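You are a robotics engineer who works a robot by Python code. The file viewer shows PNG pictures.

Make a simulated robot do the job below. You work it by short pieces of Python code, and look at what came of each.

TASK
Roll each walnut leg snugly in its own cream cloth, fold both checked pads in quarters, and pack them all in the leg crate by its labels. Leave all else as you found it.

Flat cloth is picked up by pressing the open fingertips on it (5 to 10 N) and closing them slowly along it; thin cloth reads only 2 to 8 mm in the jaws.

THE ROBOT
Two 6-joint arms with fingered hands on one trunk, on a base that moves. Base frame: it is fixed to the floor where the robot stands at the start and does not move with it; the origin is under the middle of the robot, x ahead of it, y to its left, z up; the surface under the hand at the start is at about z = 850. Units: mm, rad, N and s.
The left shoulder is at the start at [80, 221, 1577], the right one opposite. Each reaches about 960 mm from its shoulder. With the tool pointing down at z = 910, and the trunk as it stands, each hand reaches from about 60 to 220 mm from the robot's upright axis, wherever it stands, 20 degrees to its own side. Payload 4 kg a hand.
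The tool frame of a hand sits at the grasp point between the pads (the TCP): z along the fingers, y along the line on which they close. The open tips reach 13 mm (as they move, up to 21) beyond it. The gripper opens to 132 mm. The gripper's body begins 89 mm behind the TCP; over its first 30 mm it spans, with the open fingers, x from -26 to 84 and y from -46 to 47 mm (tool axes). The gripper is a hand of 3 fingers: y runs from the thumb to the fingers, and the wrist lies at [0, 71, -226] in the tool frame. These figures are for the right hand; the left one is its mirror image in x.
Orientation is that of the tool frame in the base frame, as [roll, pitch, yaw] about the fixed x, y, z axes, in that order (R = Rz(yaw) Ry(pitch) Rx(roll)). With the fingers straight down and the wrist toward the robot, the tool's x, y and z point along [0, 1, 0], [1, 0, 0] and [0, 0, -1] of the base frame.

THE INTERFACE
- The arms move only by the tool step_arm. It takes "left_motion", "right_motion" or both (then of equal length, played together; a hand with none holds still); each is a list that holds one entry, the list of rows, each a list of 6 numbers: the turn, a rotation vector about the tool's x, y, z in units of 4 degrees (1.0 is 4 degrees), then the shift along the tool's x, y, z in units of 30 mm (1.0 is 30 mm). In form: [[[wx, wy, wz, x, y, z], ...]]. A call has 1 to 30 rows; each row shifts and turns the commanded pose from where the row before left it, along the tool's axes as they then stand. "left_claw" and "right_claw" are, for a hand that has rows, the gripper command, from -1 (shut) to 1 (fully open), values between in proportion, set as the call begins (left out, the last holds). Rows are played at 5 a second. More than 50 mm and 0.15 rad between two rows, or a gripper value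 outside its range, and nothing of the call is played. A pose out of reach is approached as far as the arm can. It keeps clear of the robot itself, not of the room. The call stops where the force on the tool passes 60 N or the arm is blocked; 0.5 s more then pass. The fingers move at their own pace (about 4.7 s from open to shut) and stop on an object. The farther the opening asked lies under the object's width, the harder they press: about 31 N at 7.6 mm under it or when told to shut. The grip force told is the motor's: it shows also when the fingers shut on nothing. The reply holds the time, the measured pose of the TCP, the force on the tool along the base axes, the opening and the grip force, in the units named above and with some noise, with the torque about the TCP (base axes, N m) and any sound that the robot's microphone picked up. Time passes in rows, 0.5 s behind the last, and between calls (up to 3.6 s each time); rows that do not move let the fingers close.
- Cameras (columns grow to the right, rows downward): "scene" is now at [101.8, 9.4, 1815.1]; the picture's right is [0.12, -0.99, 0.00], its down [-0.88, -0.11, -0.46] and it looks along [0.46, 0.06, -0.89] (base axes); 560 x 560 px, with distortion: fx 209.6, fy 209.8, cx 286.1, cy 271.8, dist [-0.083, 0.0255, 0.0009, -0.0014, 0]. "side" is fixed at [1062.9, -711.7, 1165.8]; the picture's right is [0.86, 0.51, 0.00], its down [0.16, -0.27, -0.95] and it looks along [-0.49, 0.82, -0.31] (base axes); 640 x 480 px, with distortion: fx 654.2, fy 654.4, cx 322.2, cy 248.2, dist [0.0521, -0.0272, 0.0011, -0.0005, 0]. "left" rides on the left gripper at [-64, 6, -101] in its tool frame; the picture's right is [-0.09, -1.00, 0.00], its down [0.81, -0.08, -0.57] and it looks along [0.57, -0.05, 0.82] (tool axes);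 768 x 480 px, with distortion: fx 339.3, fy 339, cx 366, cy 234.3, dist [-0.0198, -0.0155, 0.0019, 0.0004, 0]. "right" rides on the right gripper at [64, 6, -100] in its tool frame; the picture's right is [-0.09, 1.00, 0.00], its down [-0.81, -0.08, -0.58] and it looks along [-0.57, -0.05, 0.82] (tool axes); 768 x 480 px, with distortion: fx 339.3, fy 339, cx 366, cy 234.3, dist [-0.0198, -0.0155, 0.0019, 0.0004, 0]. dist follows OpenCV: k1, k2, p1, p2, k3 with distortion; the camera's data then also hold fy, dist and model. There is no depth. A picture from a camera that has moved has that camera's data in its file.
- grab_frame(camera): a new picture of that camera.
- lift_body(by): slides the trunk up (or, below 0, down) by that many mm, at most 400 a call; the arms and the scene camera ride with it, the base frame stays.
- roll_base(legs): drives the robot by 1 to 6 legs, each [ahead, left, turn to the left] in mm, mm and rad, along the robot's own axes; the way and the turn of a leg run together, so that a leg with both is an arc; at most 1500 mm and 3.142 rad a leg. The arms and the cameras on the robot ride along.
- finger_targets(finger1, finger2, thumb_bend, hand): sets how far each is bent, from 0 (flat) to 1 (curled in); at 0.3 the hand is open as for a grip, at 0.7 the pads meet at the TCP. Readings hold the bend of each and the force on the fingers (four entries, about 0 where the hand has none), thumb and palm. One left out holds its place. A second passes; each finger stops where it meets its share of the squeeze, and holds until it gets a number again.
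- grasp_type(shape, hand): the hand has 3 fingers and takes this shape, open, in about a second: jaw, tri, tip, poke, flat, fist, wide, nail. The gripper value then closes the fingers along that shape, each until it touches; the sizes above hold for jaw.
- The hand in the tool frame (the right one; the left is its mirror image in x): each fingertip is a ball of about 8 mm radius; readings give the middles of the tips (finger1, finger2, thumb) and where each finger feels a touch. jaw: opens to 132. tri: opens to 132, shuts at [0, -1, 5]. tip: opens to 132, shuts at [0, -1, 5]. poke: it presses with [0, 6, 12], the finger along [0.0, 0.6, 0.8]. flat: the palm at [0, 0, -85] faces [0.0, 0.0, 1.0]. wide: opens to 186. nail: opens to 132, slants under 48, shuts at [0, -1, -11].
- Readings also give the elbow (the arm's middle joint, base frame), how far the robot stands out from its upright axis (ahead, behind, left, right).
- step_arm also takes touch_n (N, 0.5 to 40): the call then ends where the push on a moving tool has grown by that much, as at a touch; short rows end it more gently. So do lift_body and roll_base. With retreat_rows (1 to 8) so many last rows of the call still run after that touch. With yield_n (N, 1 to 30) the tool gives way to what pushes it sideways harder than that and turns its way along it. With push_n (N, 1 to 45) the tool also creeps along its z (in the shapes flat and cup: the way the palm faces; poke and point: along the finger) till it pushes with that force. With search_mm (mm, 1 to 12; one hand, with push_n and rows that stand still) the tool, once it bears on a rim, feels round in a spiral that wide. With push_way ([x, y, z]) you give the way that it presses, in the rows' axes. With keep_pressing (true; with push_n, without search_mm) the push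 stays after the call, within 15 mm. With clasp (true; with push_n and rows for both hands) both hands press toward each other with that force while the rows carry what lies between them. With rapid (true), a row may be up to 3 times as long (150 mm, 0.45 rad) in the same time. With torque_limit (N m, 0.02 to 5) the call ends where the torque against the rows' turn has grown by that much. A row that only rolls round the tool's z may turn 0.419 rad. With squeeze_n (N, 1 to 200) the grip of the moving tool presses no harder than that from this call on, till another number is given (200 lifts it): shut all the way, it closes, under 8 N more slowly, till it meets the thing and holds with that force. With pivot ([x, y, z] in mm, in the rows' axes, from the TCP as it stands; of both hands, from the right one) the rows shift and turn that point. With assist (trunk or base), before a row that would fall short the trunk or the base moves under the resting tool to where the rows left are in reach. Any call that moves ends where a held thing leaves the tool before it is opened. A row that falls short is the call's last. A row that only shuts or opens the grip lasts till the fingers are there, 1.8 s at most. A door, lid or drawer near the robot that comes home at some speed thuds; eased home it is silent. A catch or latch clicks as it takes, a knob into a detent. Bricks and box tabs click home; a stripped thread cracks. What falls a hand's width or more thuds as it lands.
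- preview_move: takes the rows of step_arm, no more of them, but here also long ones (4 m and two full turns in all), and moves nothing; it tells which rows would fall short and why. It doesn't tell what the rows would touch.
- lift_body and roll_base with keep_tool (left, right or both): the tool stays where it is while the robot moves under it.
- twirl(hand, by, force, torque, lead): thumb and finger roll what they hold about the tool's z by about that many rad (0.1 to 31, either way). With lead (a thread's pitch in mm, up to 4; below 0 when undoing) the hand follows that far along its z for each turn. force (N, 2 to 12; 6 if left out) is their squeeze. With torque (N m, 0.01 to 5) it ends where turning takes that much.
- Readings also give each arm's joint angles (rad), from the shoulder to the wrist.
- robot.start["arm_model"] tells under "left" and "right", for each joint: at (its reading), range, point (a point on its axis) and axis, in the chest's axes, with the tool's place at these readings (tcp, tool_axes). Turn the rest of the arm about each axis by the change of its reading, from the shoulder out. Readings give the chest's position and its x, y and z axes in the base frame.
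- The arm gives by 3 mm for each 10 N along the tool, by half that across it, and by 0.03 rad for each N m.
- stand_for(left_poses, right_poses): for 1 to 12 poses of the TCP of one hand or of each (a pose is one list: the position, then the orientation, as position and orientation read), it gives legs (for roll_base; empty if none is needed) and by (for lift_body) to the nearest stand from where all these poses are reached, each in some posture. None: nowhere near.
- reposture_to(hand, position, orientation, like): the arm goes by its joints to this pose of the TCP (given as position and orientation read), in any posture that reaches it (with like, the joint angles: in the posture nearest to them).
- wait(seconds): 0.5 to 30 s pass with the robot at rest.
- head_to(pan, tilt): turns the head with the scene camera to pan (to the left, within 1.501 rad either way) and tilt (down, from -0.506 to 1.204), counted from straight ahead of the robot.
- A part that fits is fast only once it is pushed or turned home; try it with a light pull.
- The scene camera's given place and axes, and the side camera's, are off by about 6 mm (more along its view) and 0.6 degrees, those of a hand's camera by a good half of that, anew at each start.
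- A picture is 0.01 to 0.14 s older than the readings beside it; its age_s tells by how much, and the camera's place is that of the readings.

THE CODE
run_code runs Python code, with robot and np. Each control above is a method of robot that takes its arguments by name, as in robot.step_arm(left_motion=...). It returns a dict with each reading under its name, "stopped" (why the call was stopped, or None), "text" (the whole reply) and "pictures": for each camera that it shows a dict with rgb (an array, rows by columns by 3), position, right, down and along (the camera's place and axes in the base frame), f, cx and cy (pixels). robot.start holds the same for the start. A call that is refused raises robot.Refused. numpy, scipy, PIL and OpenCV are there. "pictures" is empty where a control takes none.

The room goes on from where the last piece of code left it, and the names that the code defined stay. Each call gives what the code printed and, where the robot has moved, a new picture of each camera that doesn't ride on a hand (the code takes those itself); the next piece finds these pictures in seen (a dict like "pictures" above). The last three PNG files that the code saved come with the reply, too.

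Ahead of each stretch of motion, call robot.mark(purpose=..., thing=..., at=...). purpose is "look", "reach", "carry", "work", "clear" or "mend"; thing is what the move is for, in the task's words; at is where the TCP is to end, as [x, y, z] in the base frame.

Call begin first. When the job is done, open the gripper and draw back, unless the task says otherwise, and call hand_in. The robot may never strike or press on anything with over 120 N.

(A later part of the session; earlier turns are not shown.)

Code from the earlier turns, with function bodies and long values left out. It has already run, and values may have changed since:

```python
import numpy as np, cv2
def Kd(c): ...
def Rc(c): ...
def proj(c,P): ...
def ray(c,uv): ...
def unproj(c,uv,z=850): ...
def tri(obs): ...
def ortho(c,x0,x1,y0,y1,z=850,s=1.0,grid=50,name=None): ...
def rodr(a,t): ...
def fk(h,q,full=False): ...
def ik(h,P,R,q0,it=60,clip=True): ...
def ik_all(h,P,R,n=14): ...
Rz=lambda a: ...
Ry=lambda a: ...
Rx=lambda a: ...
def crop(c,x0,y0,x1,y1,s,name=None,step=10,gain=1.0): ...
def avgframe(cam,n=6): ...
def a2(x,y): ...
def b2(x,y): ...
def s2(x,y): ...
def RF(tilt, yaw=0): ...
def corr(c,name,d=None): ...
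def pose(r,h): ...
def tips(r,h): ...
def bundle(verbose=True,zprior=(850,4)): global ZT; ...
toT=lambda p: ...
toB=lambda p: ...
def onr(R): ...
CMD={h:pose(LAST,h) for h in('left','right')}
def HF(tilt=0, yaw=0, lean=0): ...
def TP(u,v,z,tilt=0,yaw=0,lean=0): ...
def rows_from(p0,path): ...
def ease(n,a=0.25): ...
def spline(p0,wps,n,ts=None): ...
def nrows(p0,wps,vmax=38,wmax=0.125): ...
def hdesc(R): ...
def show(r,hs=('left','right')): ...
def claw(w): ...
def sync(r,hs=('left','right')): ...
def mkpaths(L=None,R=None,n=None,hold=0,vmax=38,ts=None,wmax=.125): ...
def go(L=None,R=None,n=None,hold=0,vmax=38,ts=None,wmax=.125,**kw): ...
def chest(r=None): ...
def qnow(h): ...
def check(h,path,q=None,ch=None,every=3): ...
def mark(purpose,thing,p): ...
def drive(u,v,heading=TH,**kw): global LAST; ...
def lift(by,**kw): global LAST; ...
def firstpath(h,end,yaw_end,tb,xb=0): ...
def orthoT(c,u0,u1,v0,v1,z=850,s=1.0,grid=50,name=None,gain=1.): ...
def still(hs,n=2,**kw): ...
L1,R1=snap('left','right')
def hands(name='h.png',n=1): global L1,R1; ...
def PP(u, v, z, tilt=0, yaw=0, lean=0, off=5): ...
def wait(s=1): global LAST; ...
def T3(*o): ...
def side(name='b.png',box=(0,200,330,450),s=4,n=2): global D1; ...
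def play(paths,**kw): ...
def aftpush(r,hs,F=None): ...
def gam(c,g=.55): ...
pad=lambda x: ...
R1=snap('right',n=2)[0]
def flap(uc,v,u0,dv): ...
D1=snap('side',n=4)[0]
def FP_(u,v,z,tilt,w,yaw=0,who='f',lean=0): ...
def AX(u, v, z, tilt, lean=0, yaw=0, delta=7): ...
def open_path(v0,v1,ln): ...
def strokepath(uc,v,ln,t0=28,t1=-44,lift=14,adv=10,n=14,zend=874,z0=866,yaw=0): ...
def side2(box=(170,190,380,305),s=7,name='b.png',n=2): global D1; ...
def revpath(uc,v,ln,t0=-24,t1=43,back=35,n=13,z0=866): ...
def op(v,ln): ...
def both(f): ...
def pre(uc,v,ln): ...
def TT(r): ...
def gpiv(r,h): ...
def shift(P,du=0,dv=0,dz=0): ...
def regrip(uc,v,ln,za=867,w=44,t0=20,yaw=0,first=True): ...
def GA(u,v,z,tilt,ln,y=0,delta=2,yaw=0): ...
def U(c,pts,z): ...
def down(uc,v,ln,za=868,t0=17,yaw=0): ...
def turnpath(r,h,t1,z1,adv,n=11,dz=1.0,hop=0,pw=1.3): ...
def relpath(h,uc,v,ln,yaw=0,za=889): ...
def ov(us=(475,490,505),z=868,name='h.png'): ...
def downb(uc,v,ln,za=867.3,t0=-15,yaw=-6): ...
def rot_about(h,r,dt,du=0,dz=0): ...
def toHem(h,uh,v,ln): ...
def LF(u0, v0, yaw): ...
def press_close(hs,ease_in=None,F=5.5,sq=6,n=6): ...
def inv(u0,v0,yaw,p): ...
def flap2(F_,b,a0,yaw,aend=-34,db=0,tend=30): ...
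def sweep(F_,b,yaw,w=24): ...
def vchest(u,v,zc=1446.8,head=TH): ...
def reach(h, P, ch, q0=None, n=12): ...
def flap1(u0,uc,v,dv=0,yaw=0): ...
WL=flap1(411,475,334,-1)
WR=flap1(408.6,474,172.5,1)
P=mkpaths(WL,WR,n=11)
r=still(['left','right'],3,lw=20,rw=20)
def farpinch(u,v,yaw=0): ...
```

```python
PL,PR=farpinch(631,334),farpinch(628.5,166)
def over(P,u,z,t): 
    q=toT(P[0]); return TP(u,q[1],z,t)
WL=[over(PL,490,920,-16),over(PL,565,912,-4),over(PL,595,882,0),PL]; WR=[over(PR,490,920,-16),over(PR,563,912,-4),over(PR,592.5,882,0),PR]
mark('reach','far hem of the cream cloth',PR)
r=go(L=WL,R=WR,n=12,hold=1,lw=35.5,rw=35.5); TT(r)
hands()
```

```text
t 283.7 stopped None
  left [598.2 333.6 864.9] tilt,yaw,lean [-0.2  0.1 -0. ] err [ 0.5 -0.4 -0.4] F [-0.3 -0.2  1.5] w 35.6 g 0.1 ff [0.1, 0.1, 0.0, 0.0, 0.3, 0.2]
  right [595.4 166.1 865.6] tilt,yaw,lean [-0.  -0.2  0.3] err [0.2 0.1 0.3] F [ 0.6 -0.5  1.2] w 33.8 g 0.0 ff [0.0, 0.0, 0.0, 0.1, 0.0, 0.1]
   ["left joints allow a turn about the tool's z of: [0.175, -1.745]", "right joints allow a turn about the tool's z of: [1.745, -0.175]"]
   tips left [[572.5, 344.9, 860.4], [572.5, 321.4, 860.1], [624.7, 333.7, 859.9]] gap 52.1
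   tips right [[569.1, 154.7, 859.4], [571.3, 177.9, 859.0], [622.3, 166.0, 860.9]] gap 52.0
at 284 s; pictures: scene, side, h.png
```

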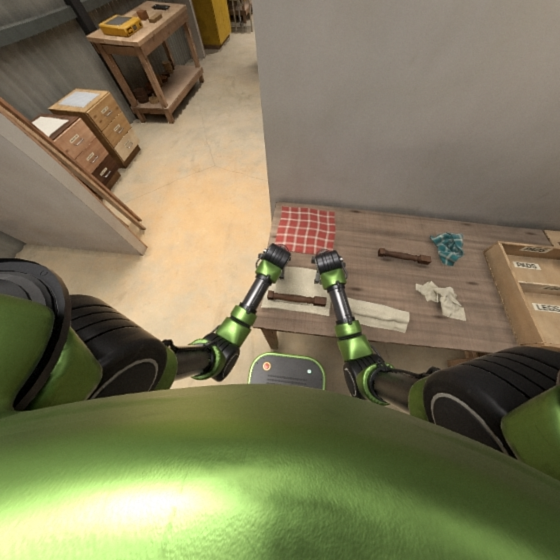

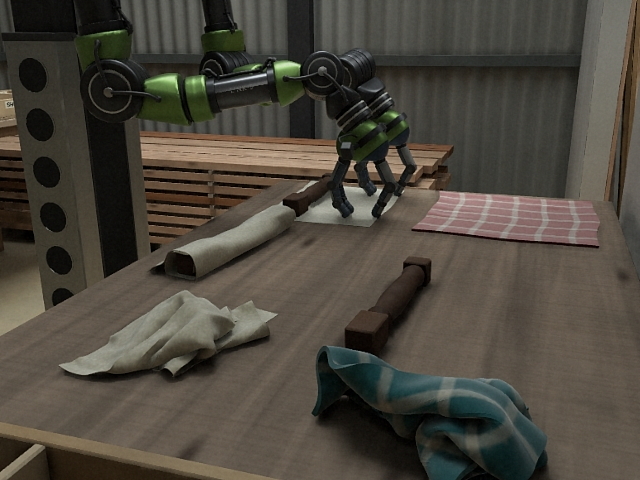

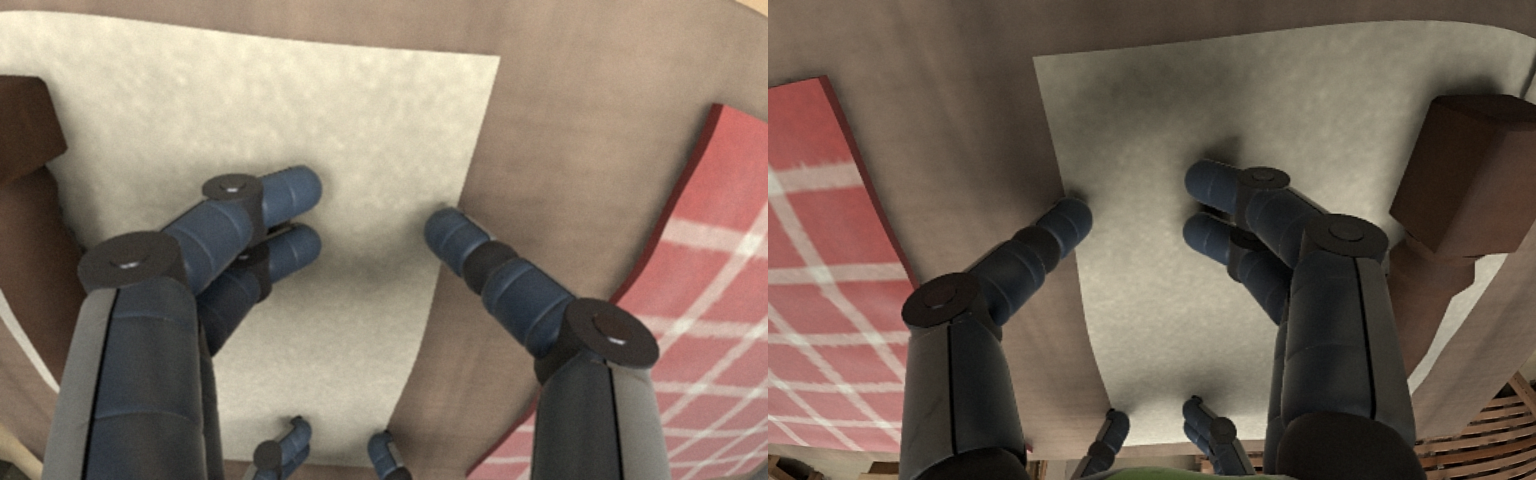

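```python
mark('work','pinch the far hem of the cream cloth',CMD['right'])
r=press_close(['left','right'],{'left':(0,-4),'right':(0,4)})
hands(); side2((220,150,430,240),7)
```

```text
t 284.9 stopped None
  left [598.3 333.5 864.6] tilt,yaw,lean [-0.1  0.1 -0. ] err [ 0.6 -0.5 -0.7] F [-1.5  0.5  5.7] w 35.9 g 0.1 ff [0.0, 0.1, 0.1, 0.0, 1.1, 0.0]
  right [595.3 166.3 864.8] tilt,yaw,lean [ 0.1 -0.2  0.4] err [ 0.1  0.3 -0.5] F [ 1.3 -0.5  3.7] w 35.9 g 0.1 ff [0.1, 0.0, 0.0, 0.1, 0.7, 0.1]
   ['left_mean force: [-0.73, 0.0, 4.49]', 'left_touch: [-, -, [0.4, -29.1, 13.4]]', 'right_mean force: [0.69, -0.34, 4.04]', 'right_touch: [-, -, [3.8, -29.3, 14.5]]', "left joints allow a turn about the tool's z of: [0.175, -1.745]", "right joints allow a turn about the tool's z of: [1.745, -0.175]"]
t 288.8 stopped None
  left [598.4 329.7 865. ] tilt,yaw,lean [0.1 0.1 0.1] err [0.2 0.2 2. ] F [-0.1  1.6  5.7] w 0.0 g 5.6 ff [0.0, 0.1, 0.1, 0.0, 1.2, 0.0]
  right [595.2 169.9 865. ] tilt,yaw,lean [ 0.2 -0.1  0.2] err [-0.1 -0.4  1.8] F [-0.3 -3.   6. ] w 0.0 g 6.1 ff [0.0, 0.1, 0.0, 0.0, 1.2, 0.1]
   ['left_touch: [-, -, [-0.5, -6.2, 13.5]]', 'right_touch: [-, -, [3.3, -6.1, 12.1]]', "left joints allow a turn about the tool's z of: [0.175, -1.745]", "right joints allow a turn about the tool's z of: [1.745, -0.175]"]
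   tips left [[592.8, 342.0, 859.6], [591.8, 317.9, 859.9], [604.3, 329.8, 860.7]] gap 12.1
   tips right [[590.0, 157.9, 860.1], [588.1, 181.8, 859.6], [601.6, 169.6, 860.6]] gap 12.6
at 289 s; pictures: scene, side, h.png, b.png
```

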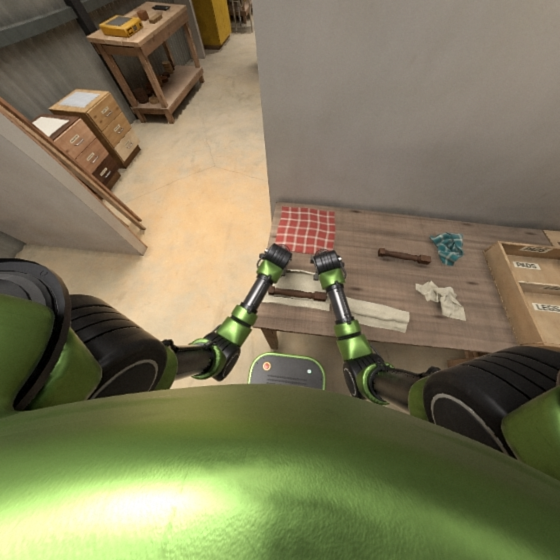

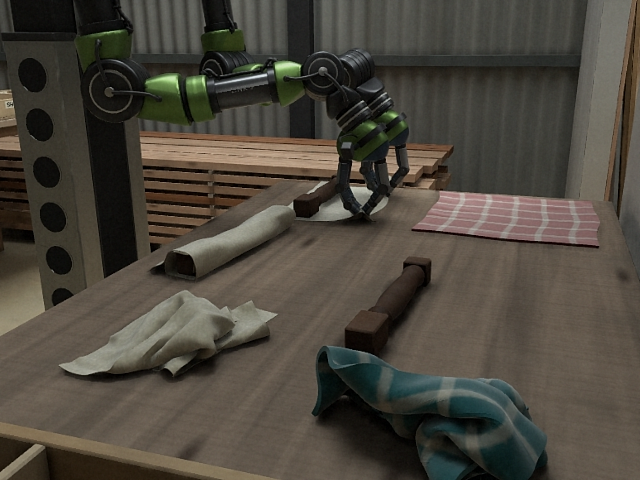

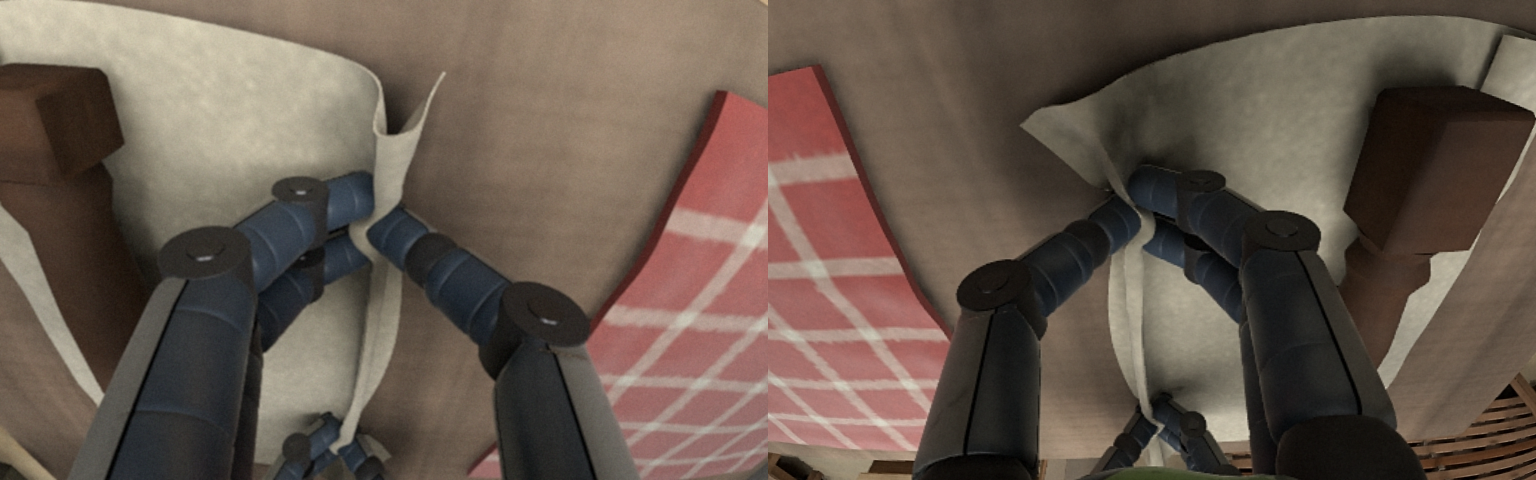

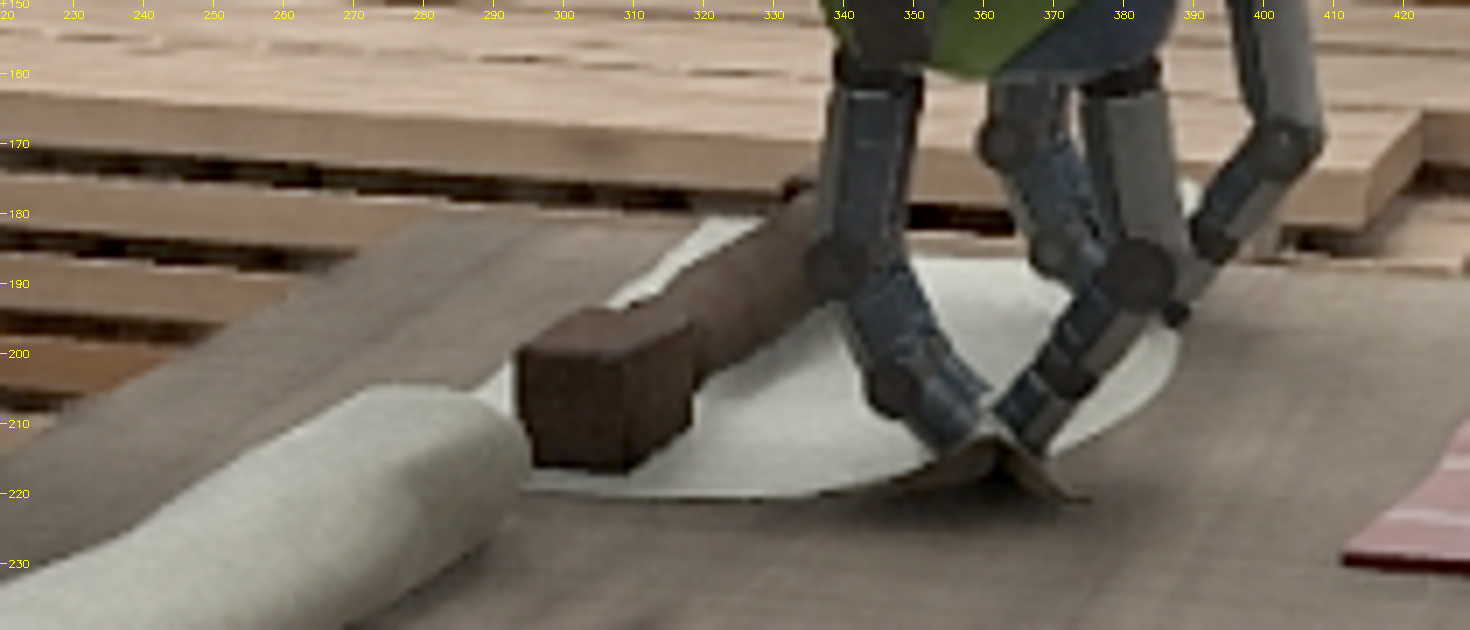

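```python
print(U(R1,[(1380-768,92),(1344-768,210)],852),U(L1,[(105,72),(123,145)],852),U(D1,[(309.5,217)],852))
F_=LF(494.5,250,-0.5)
WL=flap2(F_,79.5,103,0,db=-1,aend=-33); WR=flap2(F_,-80,101,0,db=1,aend=-34)
mark('work','wrap the cream cloth over the walnut leg',WR[-1])
P=mkpaths(WL,WR,n=16)
for h in P: check(h,P[h],every=20)
r=play(P); TT(r)
side2((220,150,430,240),7,'a.png')
if max(np.abs(r['left_wrist_force']).max(),np.abs(r['right_wrist_force']).max())<3.5:
    r=still(['left','right'],3,lw=24,rw=24)
hands(); side2((220,150,430,240),7)
```

```text
[[508.9, 134.1, 852.0], [509.6, 181.6, 852.0]] [[513.9, 371.0, 852.0], [513.1, 347.9, 852.0]] [[509.1, 133.6, 852.0]]
left 0 [-0.37  0.04  1.69 -0.27 -1.08 -2.72]  dq 0.01
left 15 [-0.85 -0.5   2.06 -1.12 -0.9  -1.86]  dq 0.04
right 0 [-0.36  0.03  1.71 -0.26 -1.08 -2.74]  dq 0.01
right 15 [-0.82 -0.52  2.07 -1.12 -0.87 -1.86]  dq 0.04
t 292.5 stopped None
  left [459.  328.1 898.3] tilt,yaw,lean [29.9  0.   0.2] err [-0.7 -0.7 -1. ] F [-0.5  0.7 -1.8] w 0.0 g 5.5 ff [0.0, 0.0, 0.0, 0.0, 0.1, 0.0]
  right [457.2 171.7 899. ] tilt,yaw,lean [29.9 -0.   0.3] err [-0.1  0.4 -0.3] F [ 0.9 -1.4  1.3] w 0.0 g 5.9 ff [0.0, 0.1, 0.1, 0.0, 0.0, 0.1]
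   ["left joints allow a turn about the tool's z of: [0.524, -1.745]", "right joints allow a turn about the tool's z of: [1.745, -0.524]"]
   tips left [[456.9, 340.4, 890.9], [455.8, 316.3, 890.5], [466.3, 328.2, 897.5]] gap 12.1
   tips right [[455.1, 159.8, 892.2], [453.7, 183.7, 890.8], [464.9, 171.4, 898.4]] gap 12.6
t 293.9 stopped None
  left [459.  328.3 898.7] tilt,yaw,lean [29.9  0.   0.2] err [-0.7 -0.5 -0.6] F [-0.3  0.7 -1.3] w 24.2 g 0.2 ff [0.1, 0.0, 0.1, 0.1, 0.1, 0.0]
  right [457.2 171.6 898.9] tilt,yaw,lean [29.8 -0.   0.3] err [-0.1  0.3 -0.4] F [ 0.6 -1.6  1.3] w 23.9 g 0.1 ff [0.0, 0.0, 0.0, 0.1, 0.0, 0.1]
   ['left_mean force: [-0.31, 0.65, -1.54]', 'right_mean force: [1.09, -1.27, 1.26]', "left joints allow a turn about the tool's z of: [0.524, -1.745]", "right joints allow a turn about the tool's z of: [1.745, -0.524]"]
at 294 s; pictures: scene, side, a.png, h.png, b.png
```

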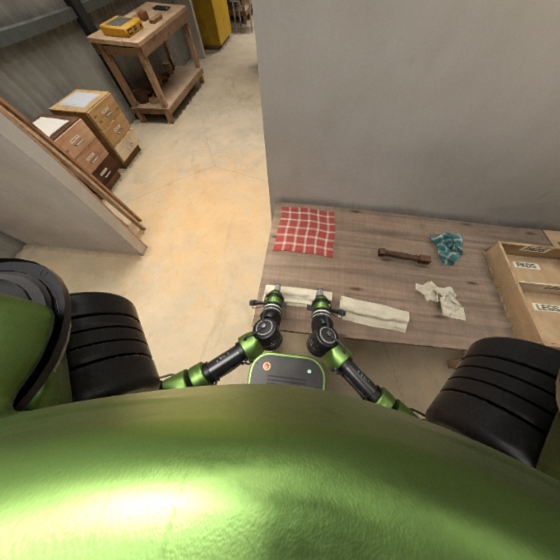

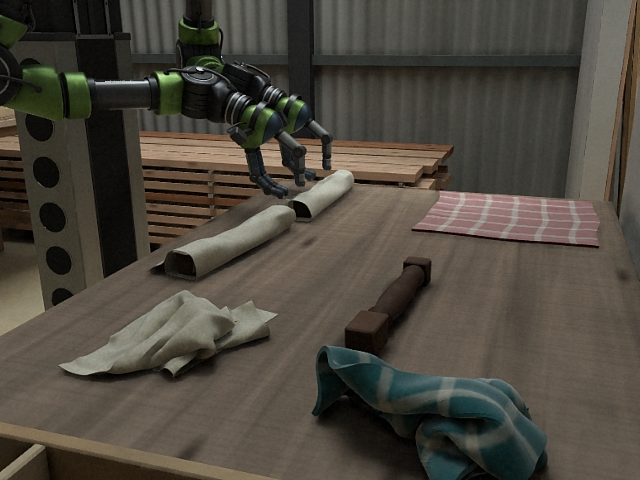

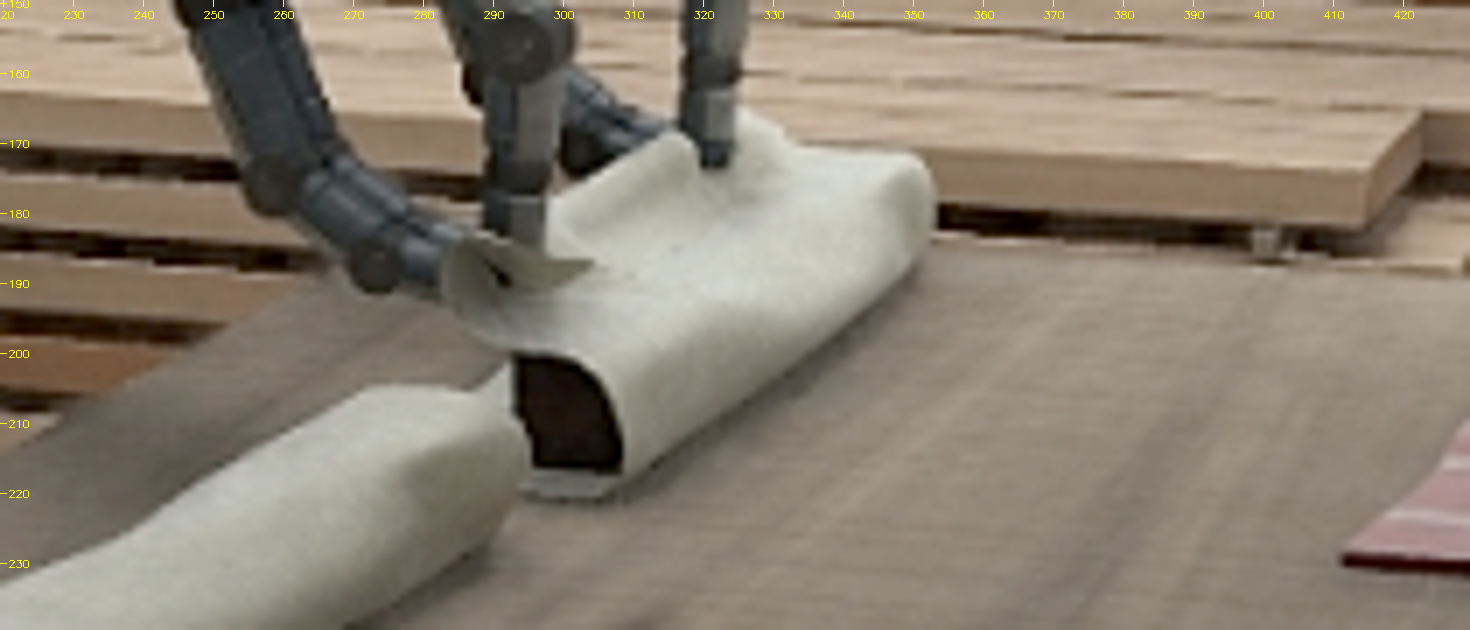

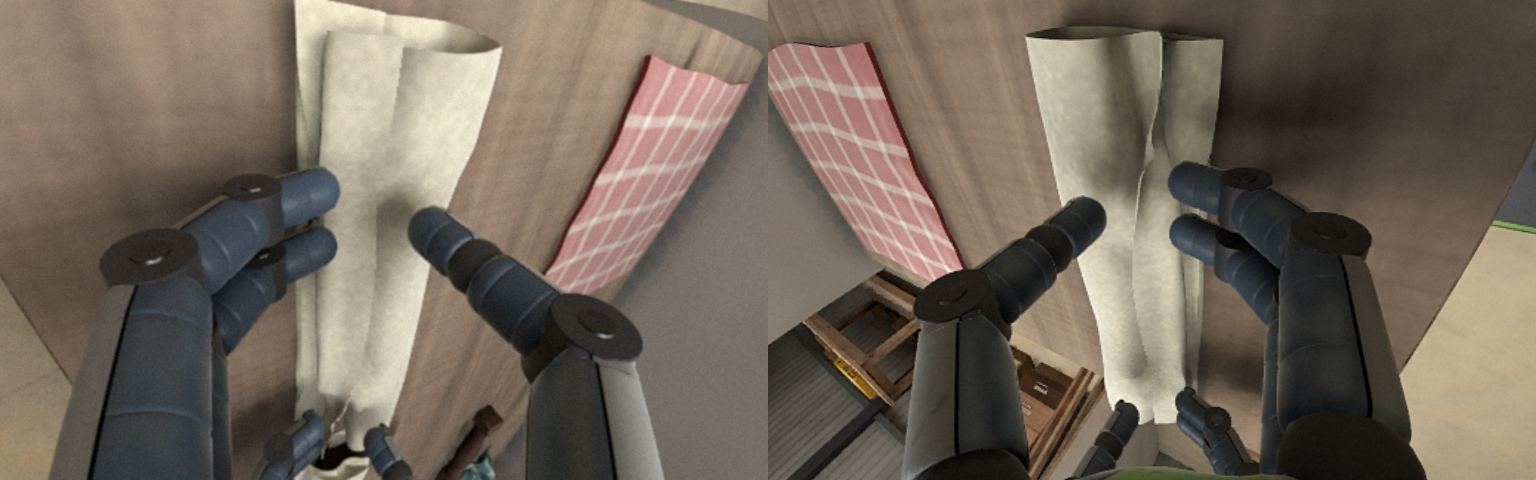

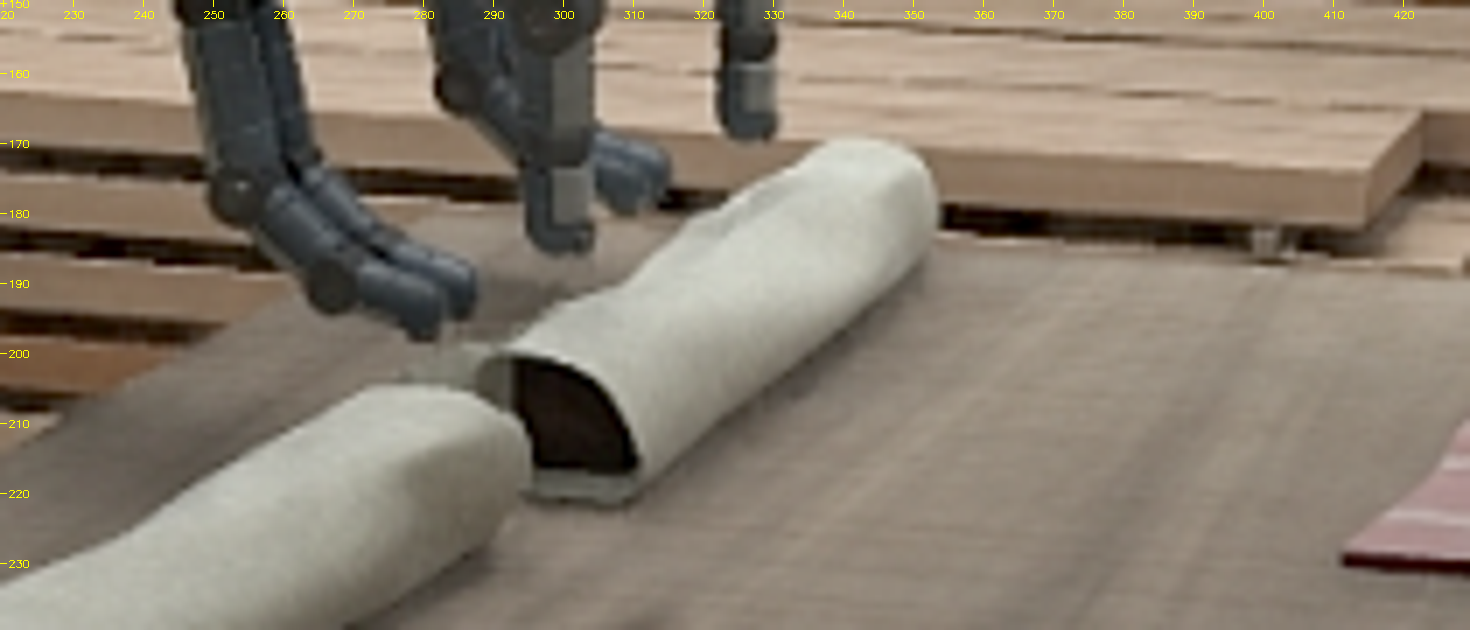

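```python
for z in(865,875,885): print(z,'edge',U(L1,[(402,45),(385,180),(374,290)],z),U(R1,[(1163-768,35),(1140-768,180),(1134-768,280)],z))
print('fold',U(L1,[(328,32),(319,160),(320,300)],860),U(R1,[(1188-768,290)],860))
print('near',U(L1,[(295,0),(297,160),(297,400)],855),U(R1,[(1223-768,40),(1212-768,160),(1203-768,350)],855))
print(T3((L1,(402,45)),(R1,(1153-768,422))), T3((L1,(352,402)),(R1,(1140-768,172))))
crop(gam(L1,1.3),250,0,520,480,2.2,'a.png',20); crop(gam(R1,1.2),240,0,500,480,2.2,'c.png',20);
```

```text
865 edge [[485.4, 382.0, 865.0], [486.3, 327.9, 865.0], [489.4, 258.6, 865.0]] [[460.4, 114.2, 865.0], [475.9, 174.4, 865.0], [487.0, 243.7, 865.0]]
875 edge [[478.2, 383.0, 875.0], [479.0, 333.7, 875.0], [481.8, 270.5, 875.0]] [[455.5, 113.2, 875.0], [469.7, 168.6, 875.0], [479.9, 232.3, 875.0]]
885 edge [[470.9, 383.9, 885.0], [471.6, 339.4, 885.0], [474.2, 282.4, 885.0]] [[450.5, 112.2, 885.0], [463.5, 162.8, 885.0], [472.9, 221.0, 885.0]]
fold [[458.3, 384.2, 860.0], [456.2, 339.1, 860.0], [458.3, 259.2, 860.0]] [[453.9, 243.0, 860.0]]
near [[448.8, 392.3, 855.0], [448.8, 338.0, 855.0], [445.2, 162.4, 855.0]] [[441.6, 117.6, 855.0], [444.2, 164.2, 855.0], [445.5, 300.3, 855.0]]
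(array([475.9, 383.3, 879.3]), array([0.7, 0.7])) (array([474.2, 166.6, 873.6]), array([3.5, 3.5]))
at 294 s; pictures: a.png, c.png
```

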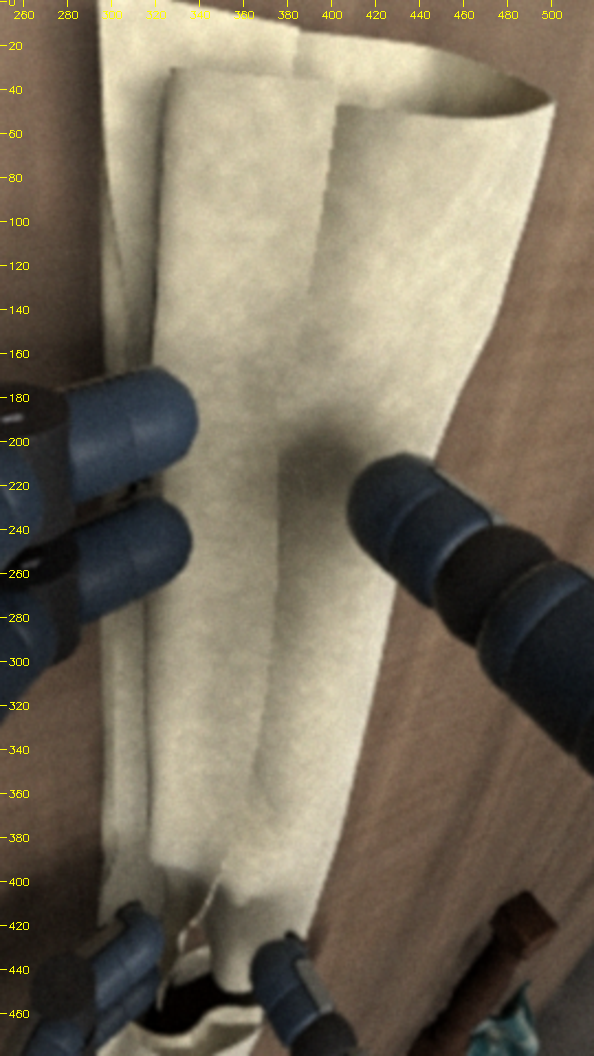

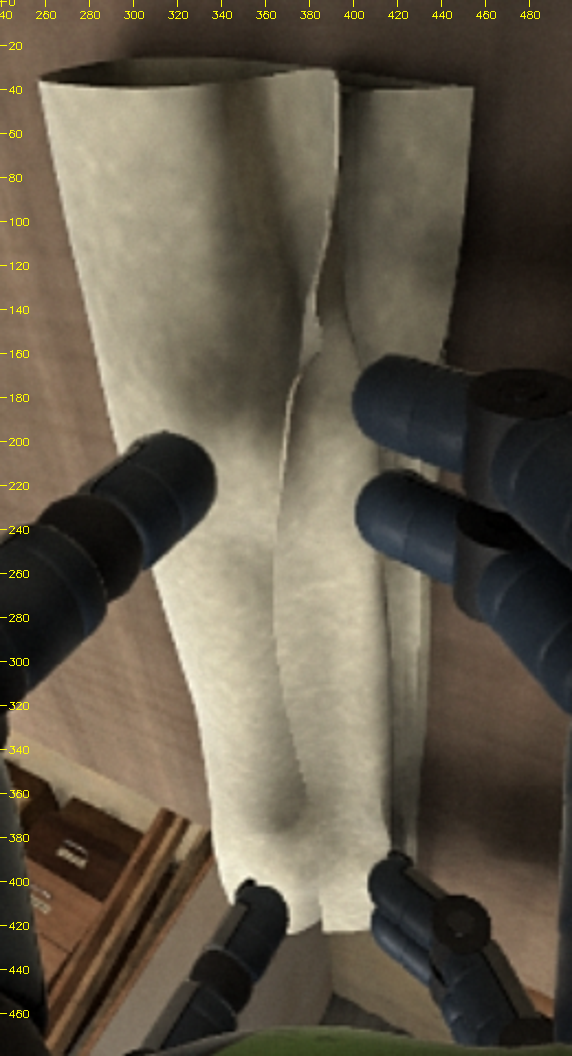

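```python
def sweep2(v0,v1,ln,w=24):
    pts=[(476,889,26,.6),(461,877.5,17,1),(446,870.5,9,1),(430,870,5,1),(425,890,4,1)]
    return [FP_(u,v0+(v1-v0)*k,z,t,w,0,who='t',lean=ln*k) for u,z,t,k in pts]
WL=sweep2(328.5,330,-3); WR=sweep2(171,198,3)
mark('work','smooth the hem of the cream cloth down',WR[-1])
P=mkpaths(WL,WR,n=13)
for h in P: check(h,P[h],every=20)
r=play(P); TT(r)
hands(); side2((220,150,430,240),7)
```

```text
left 0 [-0.83 -0.5   2.06 -1.1  -0.89 -1.86]  dq 0.03
left 12 [-0.69 -0.46  2.19 -0.47 -1.12 -2.36]  dq 0.02
right 0 [-0.82 -0.51  2.07 -1.1  -0.87 -1.87]  dq 0.02
right 12 [-0.75 -0.42  2.17 -0.51 -1.16 -2.31]  dq 0.02
t 297.1 stopped None
  left [403.5 329.8 891.7] tilt,yaw,lean [ 4.1  0.1 -3. ] err [-1.2 -0.3 -1.4] F [ 0.1 -0.1 -0.6] w 24.2 g 0.1 ff [0.0, 0.0, 0.1, 0.0, 0.0, 0.0]
  right [403.7 198.1 892.4] tilt,yaw,lean [ 4.2 -0.2  3.1] err [-1.   0.3 -0.7] F [-0.1 -0.9  1. ] w 24.4 g 0.0 ff [0.0, 0.1, 0.1, 0.0, 0.0, 0.1]
   ["left joints allow a turn about the tool's z of: [0.349, -1.222]", "right joints allow a turn about the tool's z of: [1.222, -0.349]"]
   tips left [[383.9, 341.5, 884.6], [384.3, 316.5, 885.8], [424.7, 329.5, 889.3]] gap 40.8
   tips right [[384.3, 187.1, 885.1], [384.3, 211.6, 886.0], [426.4, 198.5, 889.5]] gap 42.2
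at 297 s; pictures: scene, side, h.png, b.png
```

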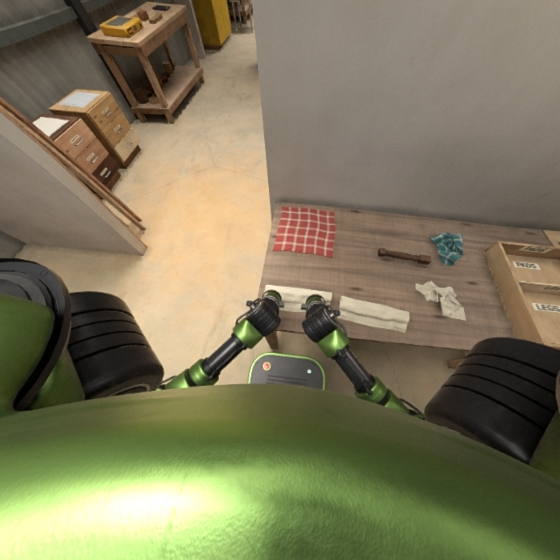

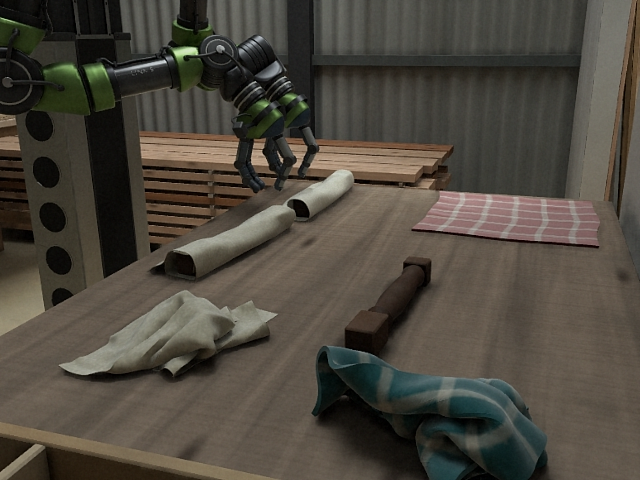

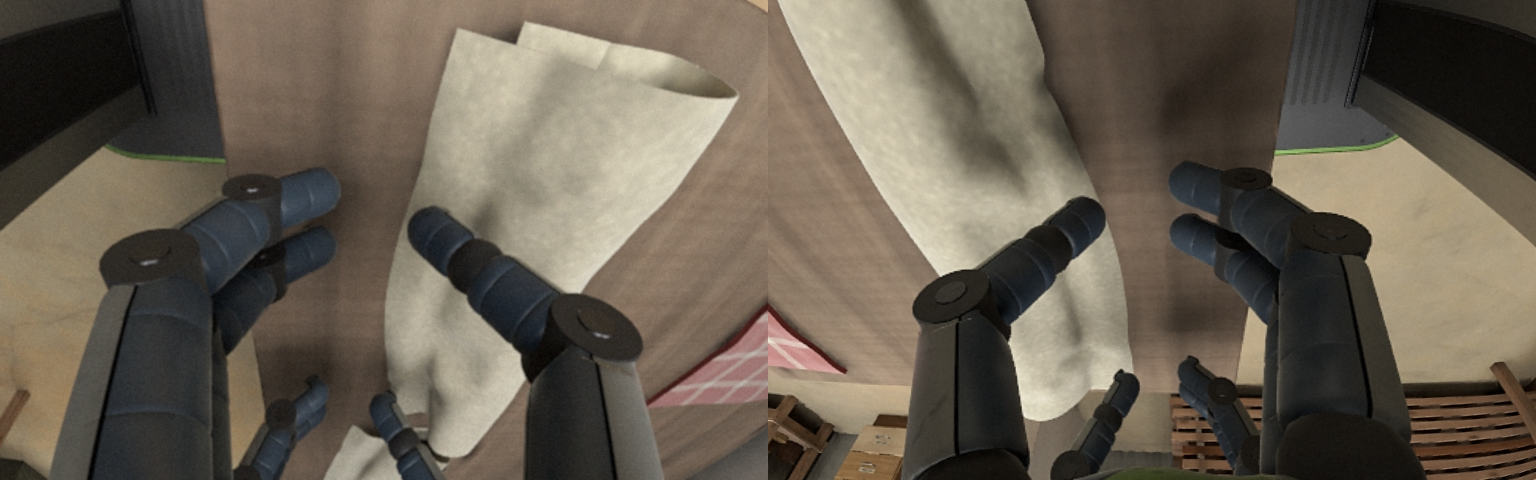

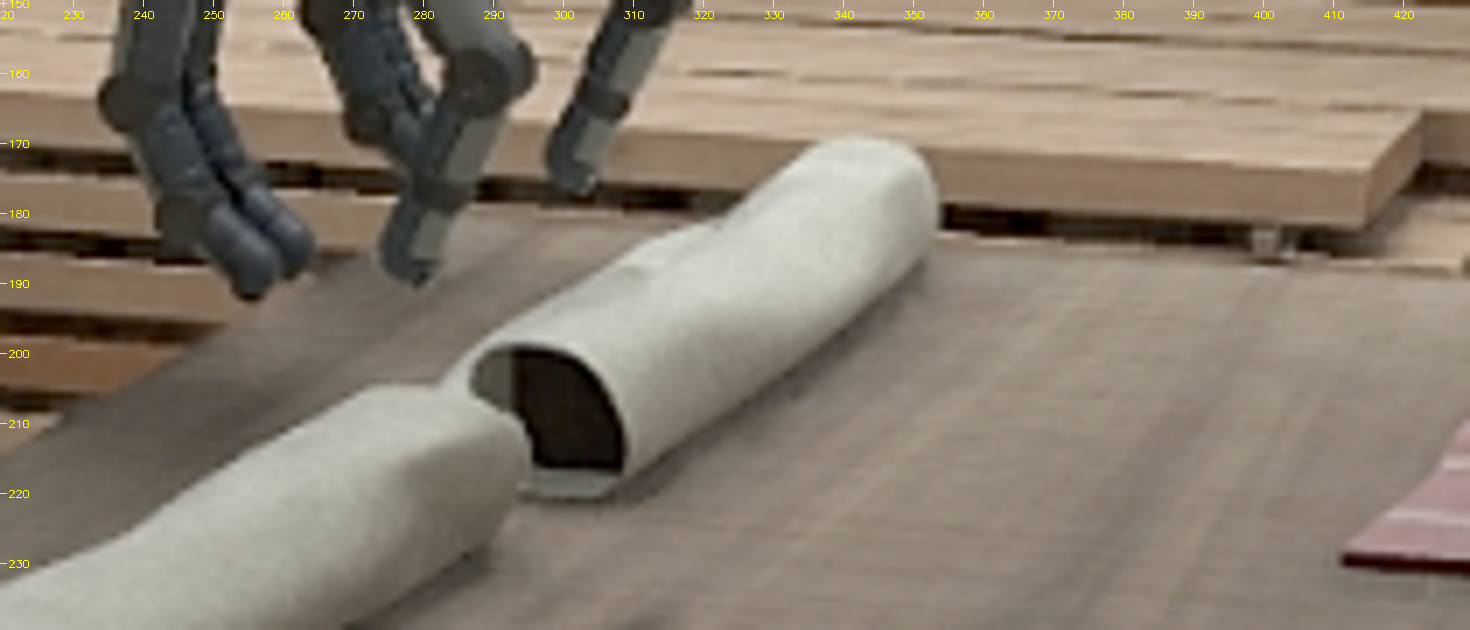

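```python
uL,uR=497.5,494.5; vL,vR=323,211
def togrip(uc,v,ln,v0,za=867.3,t0=12): return [TP(435,(v+v0)/2,912,6,0,ln*.7),GA(uc-8,v,900,9,ln,0),GA(uc-1,v,za+14,11,ln,-2),GA(uc,v,za,t0,ln,-3,delta=2.5)]
WL,WR=togrip(uL,vL,-6,330),togrip(uR,vR,6,198)
mark('reach','walnut leg in its cream cloth',WR[-1])
r=go(L=WL,R=WR,n=11,hold=1,lw=43,rw=43); TT(r)
mark('work','roll the walnut leg in its cloth',CMD['right'])
if max(abs(r['left_wrist_force'][2]),abs(r['right_wrist_force'][2]))<9:
    r=still(['left','right'],2,lw=0,rw=0,squeeze_n=12); TT(r)
print(r['left_fingertips'],r['right_fingertips'])
hands(); side2((220,150,430,240),7)
```

```text
t 299.8 stopped None
  left [492.4 323.6 873. ] tilt,yaw,lean [11.8 -0.1 -5.8] err [-0.6 -0.1 -1. ] F [ 0.2 -0.1  0.1] w 43.2 g 0.2 ff [0.1, 0.1, 0.1, 0.0, 0.0, 0.1]
  right [489.9 211.1 873.5] tilt,yaw,lean [12.  -0.1  6.2] err [-0.1  0.8 -0.5] F [ 0.2 -1.2  1.5] w 42.6 g 0.1 ff [0.0, 0.0, 0.0, 0.0, 0.0, 0.1]
   ["left joints allow a turn about the tool's z of: [0.349, -1.745]", "right joints allow a turn about the tool's z of: [1.571, -0.349]"]
   tips left [[464.6, 334.7, 860.9], [464.8, 310.4, 863.4], [523.3, 324.5, 875.3]] gap 60.1
   tips right [[462.4, 200.9, 861.6], [462.7, 224.4, 862.7], [520.6, 211.5, 875.6]] gap 59.6
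t 302.0 stopped None
  left [492.2 323.9 872.7] tilt,yaw,lean [11.8 -0.  -5.9] err [-0.8  0.2 -1.3] F [ 0.2  0.4 -0.5] w 25.5 g 11.4 ff [0.1, 0.0, 0.1, 0.0, 0.3, 0.0]
  right [489.5 211.1 874. ] tilt,yaw,lean [12.   0.   6.2] err [-0.5  0.8  0. ] F [-0.9 -0.7  2.9] w 27.3 g 12.0 ff [0.1, 0.2, 0.1, 0.1, 0.2, 0.0]
   ['left_mean force: [0.14, 0.18, 0.16]', 'right_mean force: [-0.11, -1.13, 2.28]', 'right_touch: [-, -, [-0.7, -18.8, 4.6]]', "left joints allow a turn about the tool's z of: [0.349, -1.745]", "right joints allow a turn about the tool's z of: [1.571, -0.349]"]
   tips left [[475.9, 335.3, 861.8], [474.4, 310.9, 864.4], [518.6, 323.7, 874.0]] gap 44.8
   tips right [[472.5, 200.4, 863.6], [472.9, 225.2, 866.0], [517.4, 211.4, 876.1]] gap 46.0
[[-12.5, 17.9, 6.1], [12.0, 19.4, 5.7], [0.3, -26.1, 4.1]] [[11.7, 18.5, 5.5], [-13.2, 18.2, 5.9], [-0.5, -27.7, 3.7]]
at 302 s; pictures: scene, side, h.png, b.png
```

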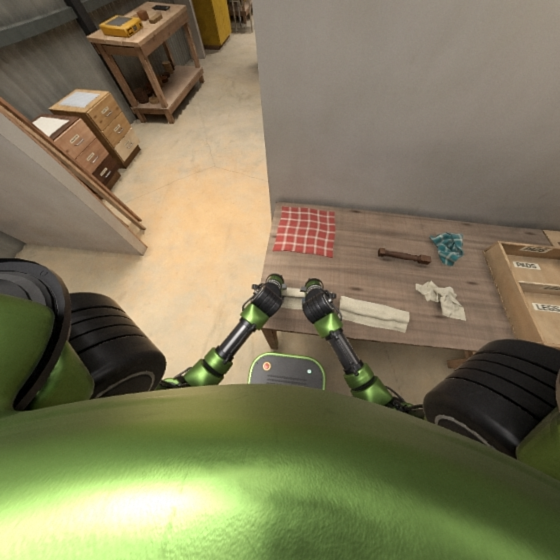

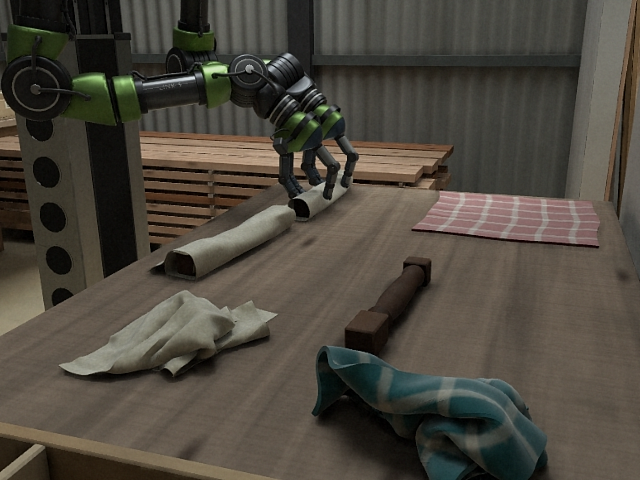

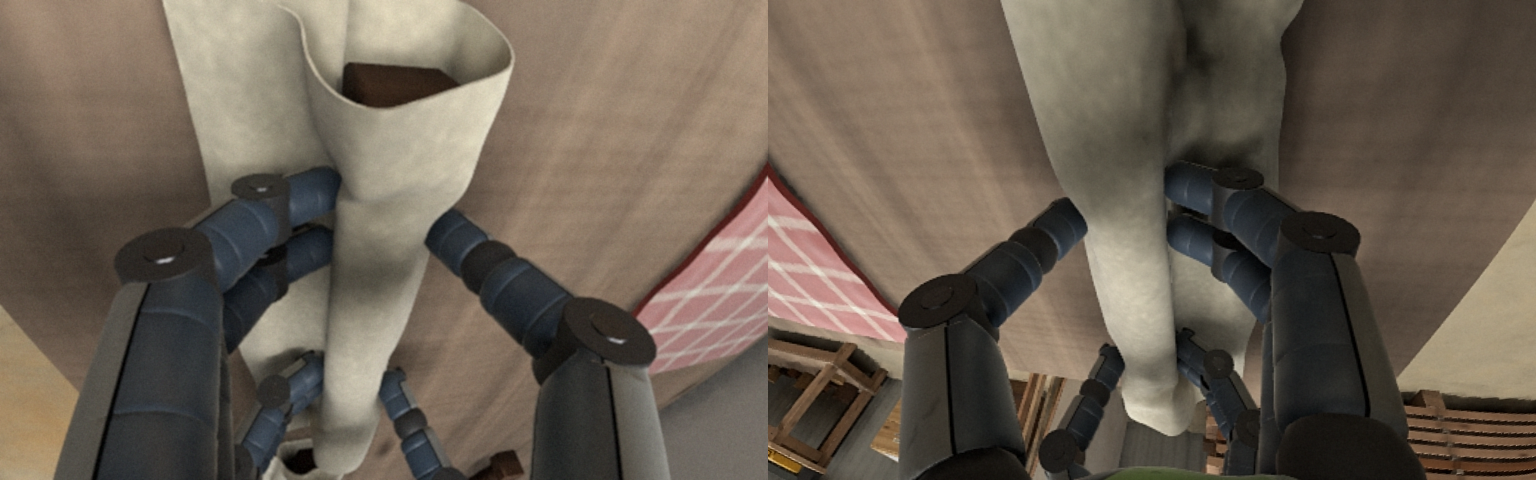

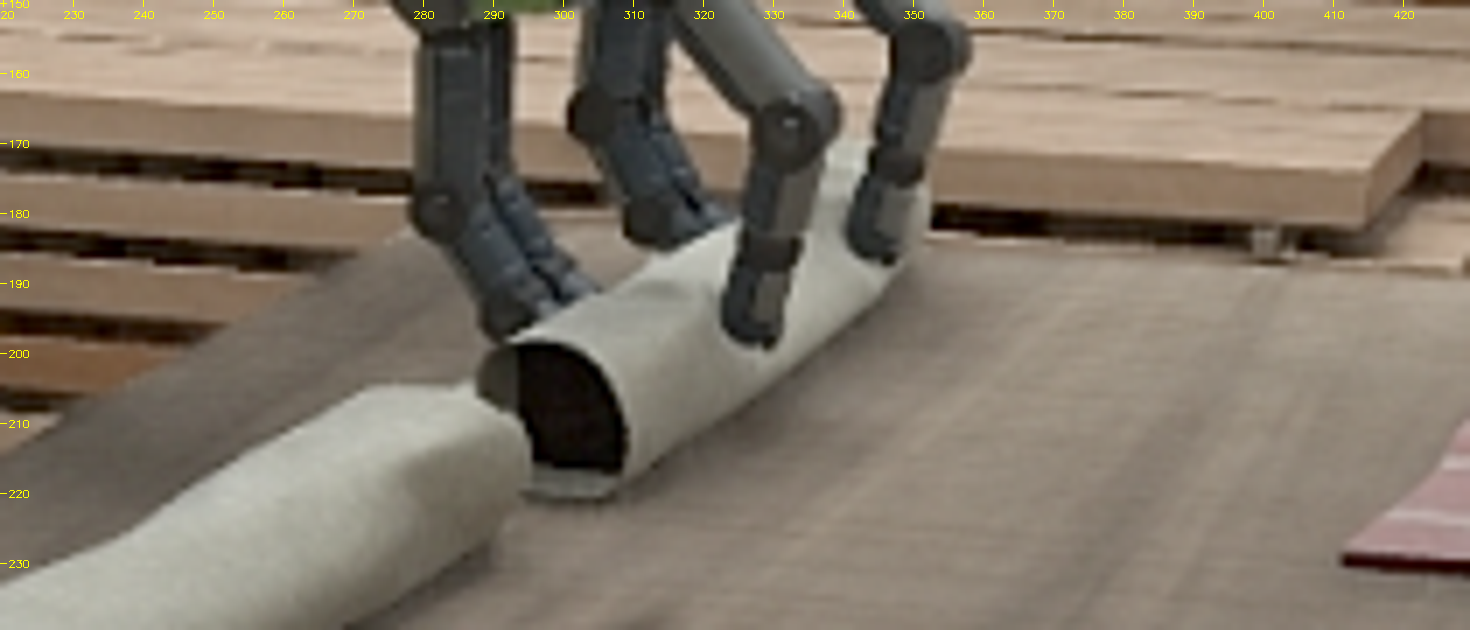

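```python
P={h:turnpath(r,h,-48,875.5,27,n=12,dz=2,hop=2,pw=1.0) for h in('left','right')}
for h in P: check(h,P[h],every=20)
r=play(P); TT(r)
hands(); side2((240,150,450,240),7)
```

```text
left axis [498.1 323.1 867.9] -> [525.1 323.1 875.5]
right axis [496.  210.9 868.4] -> [523.  210.9 875.5]
left 0 [-0.52 -0.32  2.01 -0.42 -0.9  -2.45]  dq 0.05
left 11 [-0.26  0.35  1.25  0.14 -1.72 -2.88]  dq 0.04
right 0 [-0.6  -0.29  1.99 -0.48 -0.95 -2.36]  dq 0.05
right 11 [-0.31  0.37  1.23  0.14 -1.71 -2.83]  dq 0.05
t 304.9 stopped None
  left [527.1 323.4 881.6] tilt,yaw,lean [-48.1   0.2  -5.6] err [-0.7 -0.4 -1.3] F [ 1.9 -2.6  1.1] w 25.2 g 11.9 ff [0.7, 0.4, 0.0, 0.0, 1.5, 0.0]
  right [524.7 211.2 883.1] tilt,yaw,lean [-48.1  -0.3   6. ] err [-0.1  1.1 -0.3] F [ 0.1  0.3 -1.1] w 27.6 g 12.6 ff [0.3, 0.1, 0.1, 0.0, 0.4, 0.0]
   ['left_touch: [[-11.8, 12.3, 7.0], [11.2, 9.9, 5.4], [1.3, -18.3, 3.5]]', 'right_touch: [-, -, [-1.7, -20.3, 7.0]]', "left joints allow a turn about the tool's z of: [0.175, -1.047]", "right joints allow a turn about the tool's z of: [1.047, -0.175]"]
   tips left [[508.6, 336.2, 889.8], [511.3, 312.6, 892.6], [541.5, 321.0, 859.6]] gap 44.7
   tips right [[507.0, 197.8, 891.7], [509.7, 222.7, 893.8], [540.5, 214.0, 860.2]] gap 45.8
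at 305 s; pictures: scene, side, h.png, b.png
```

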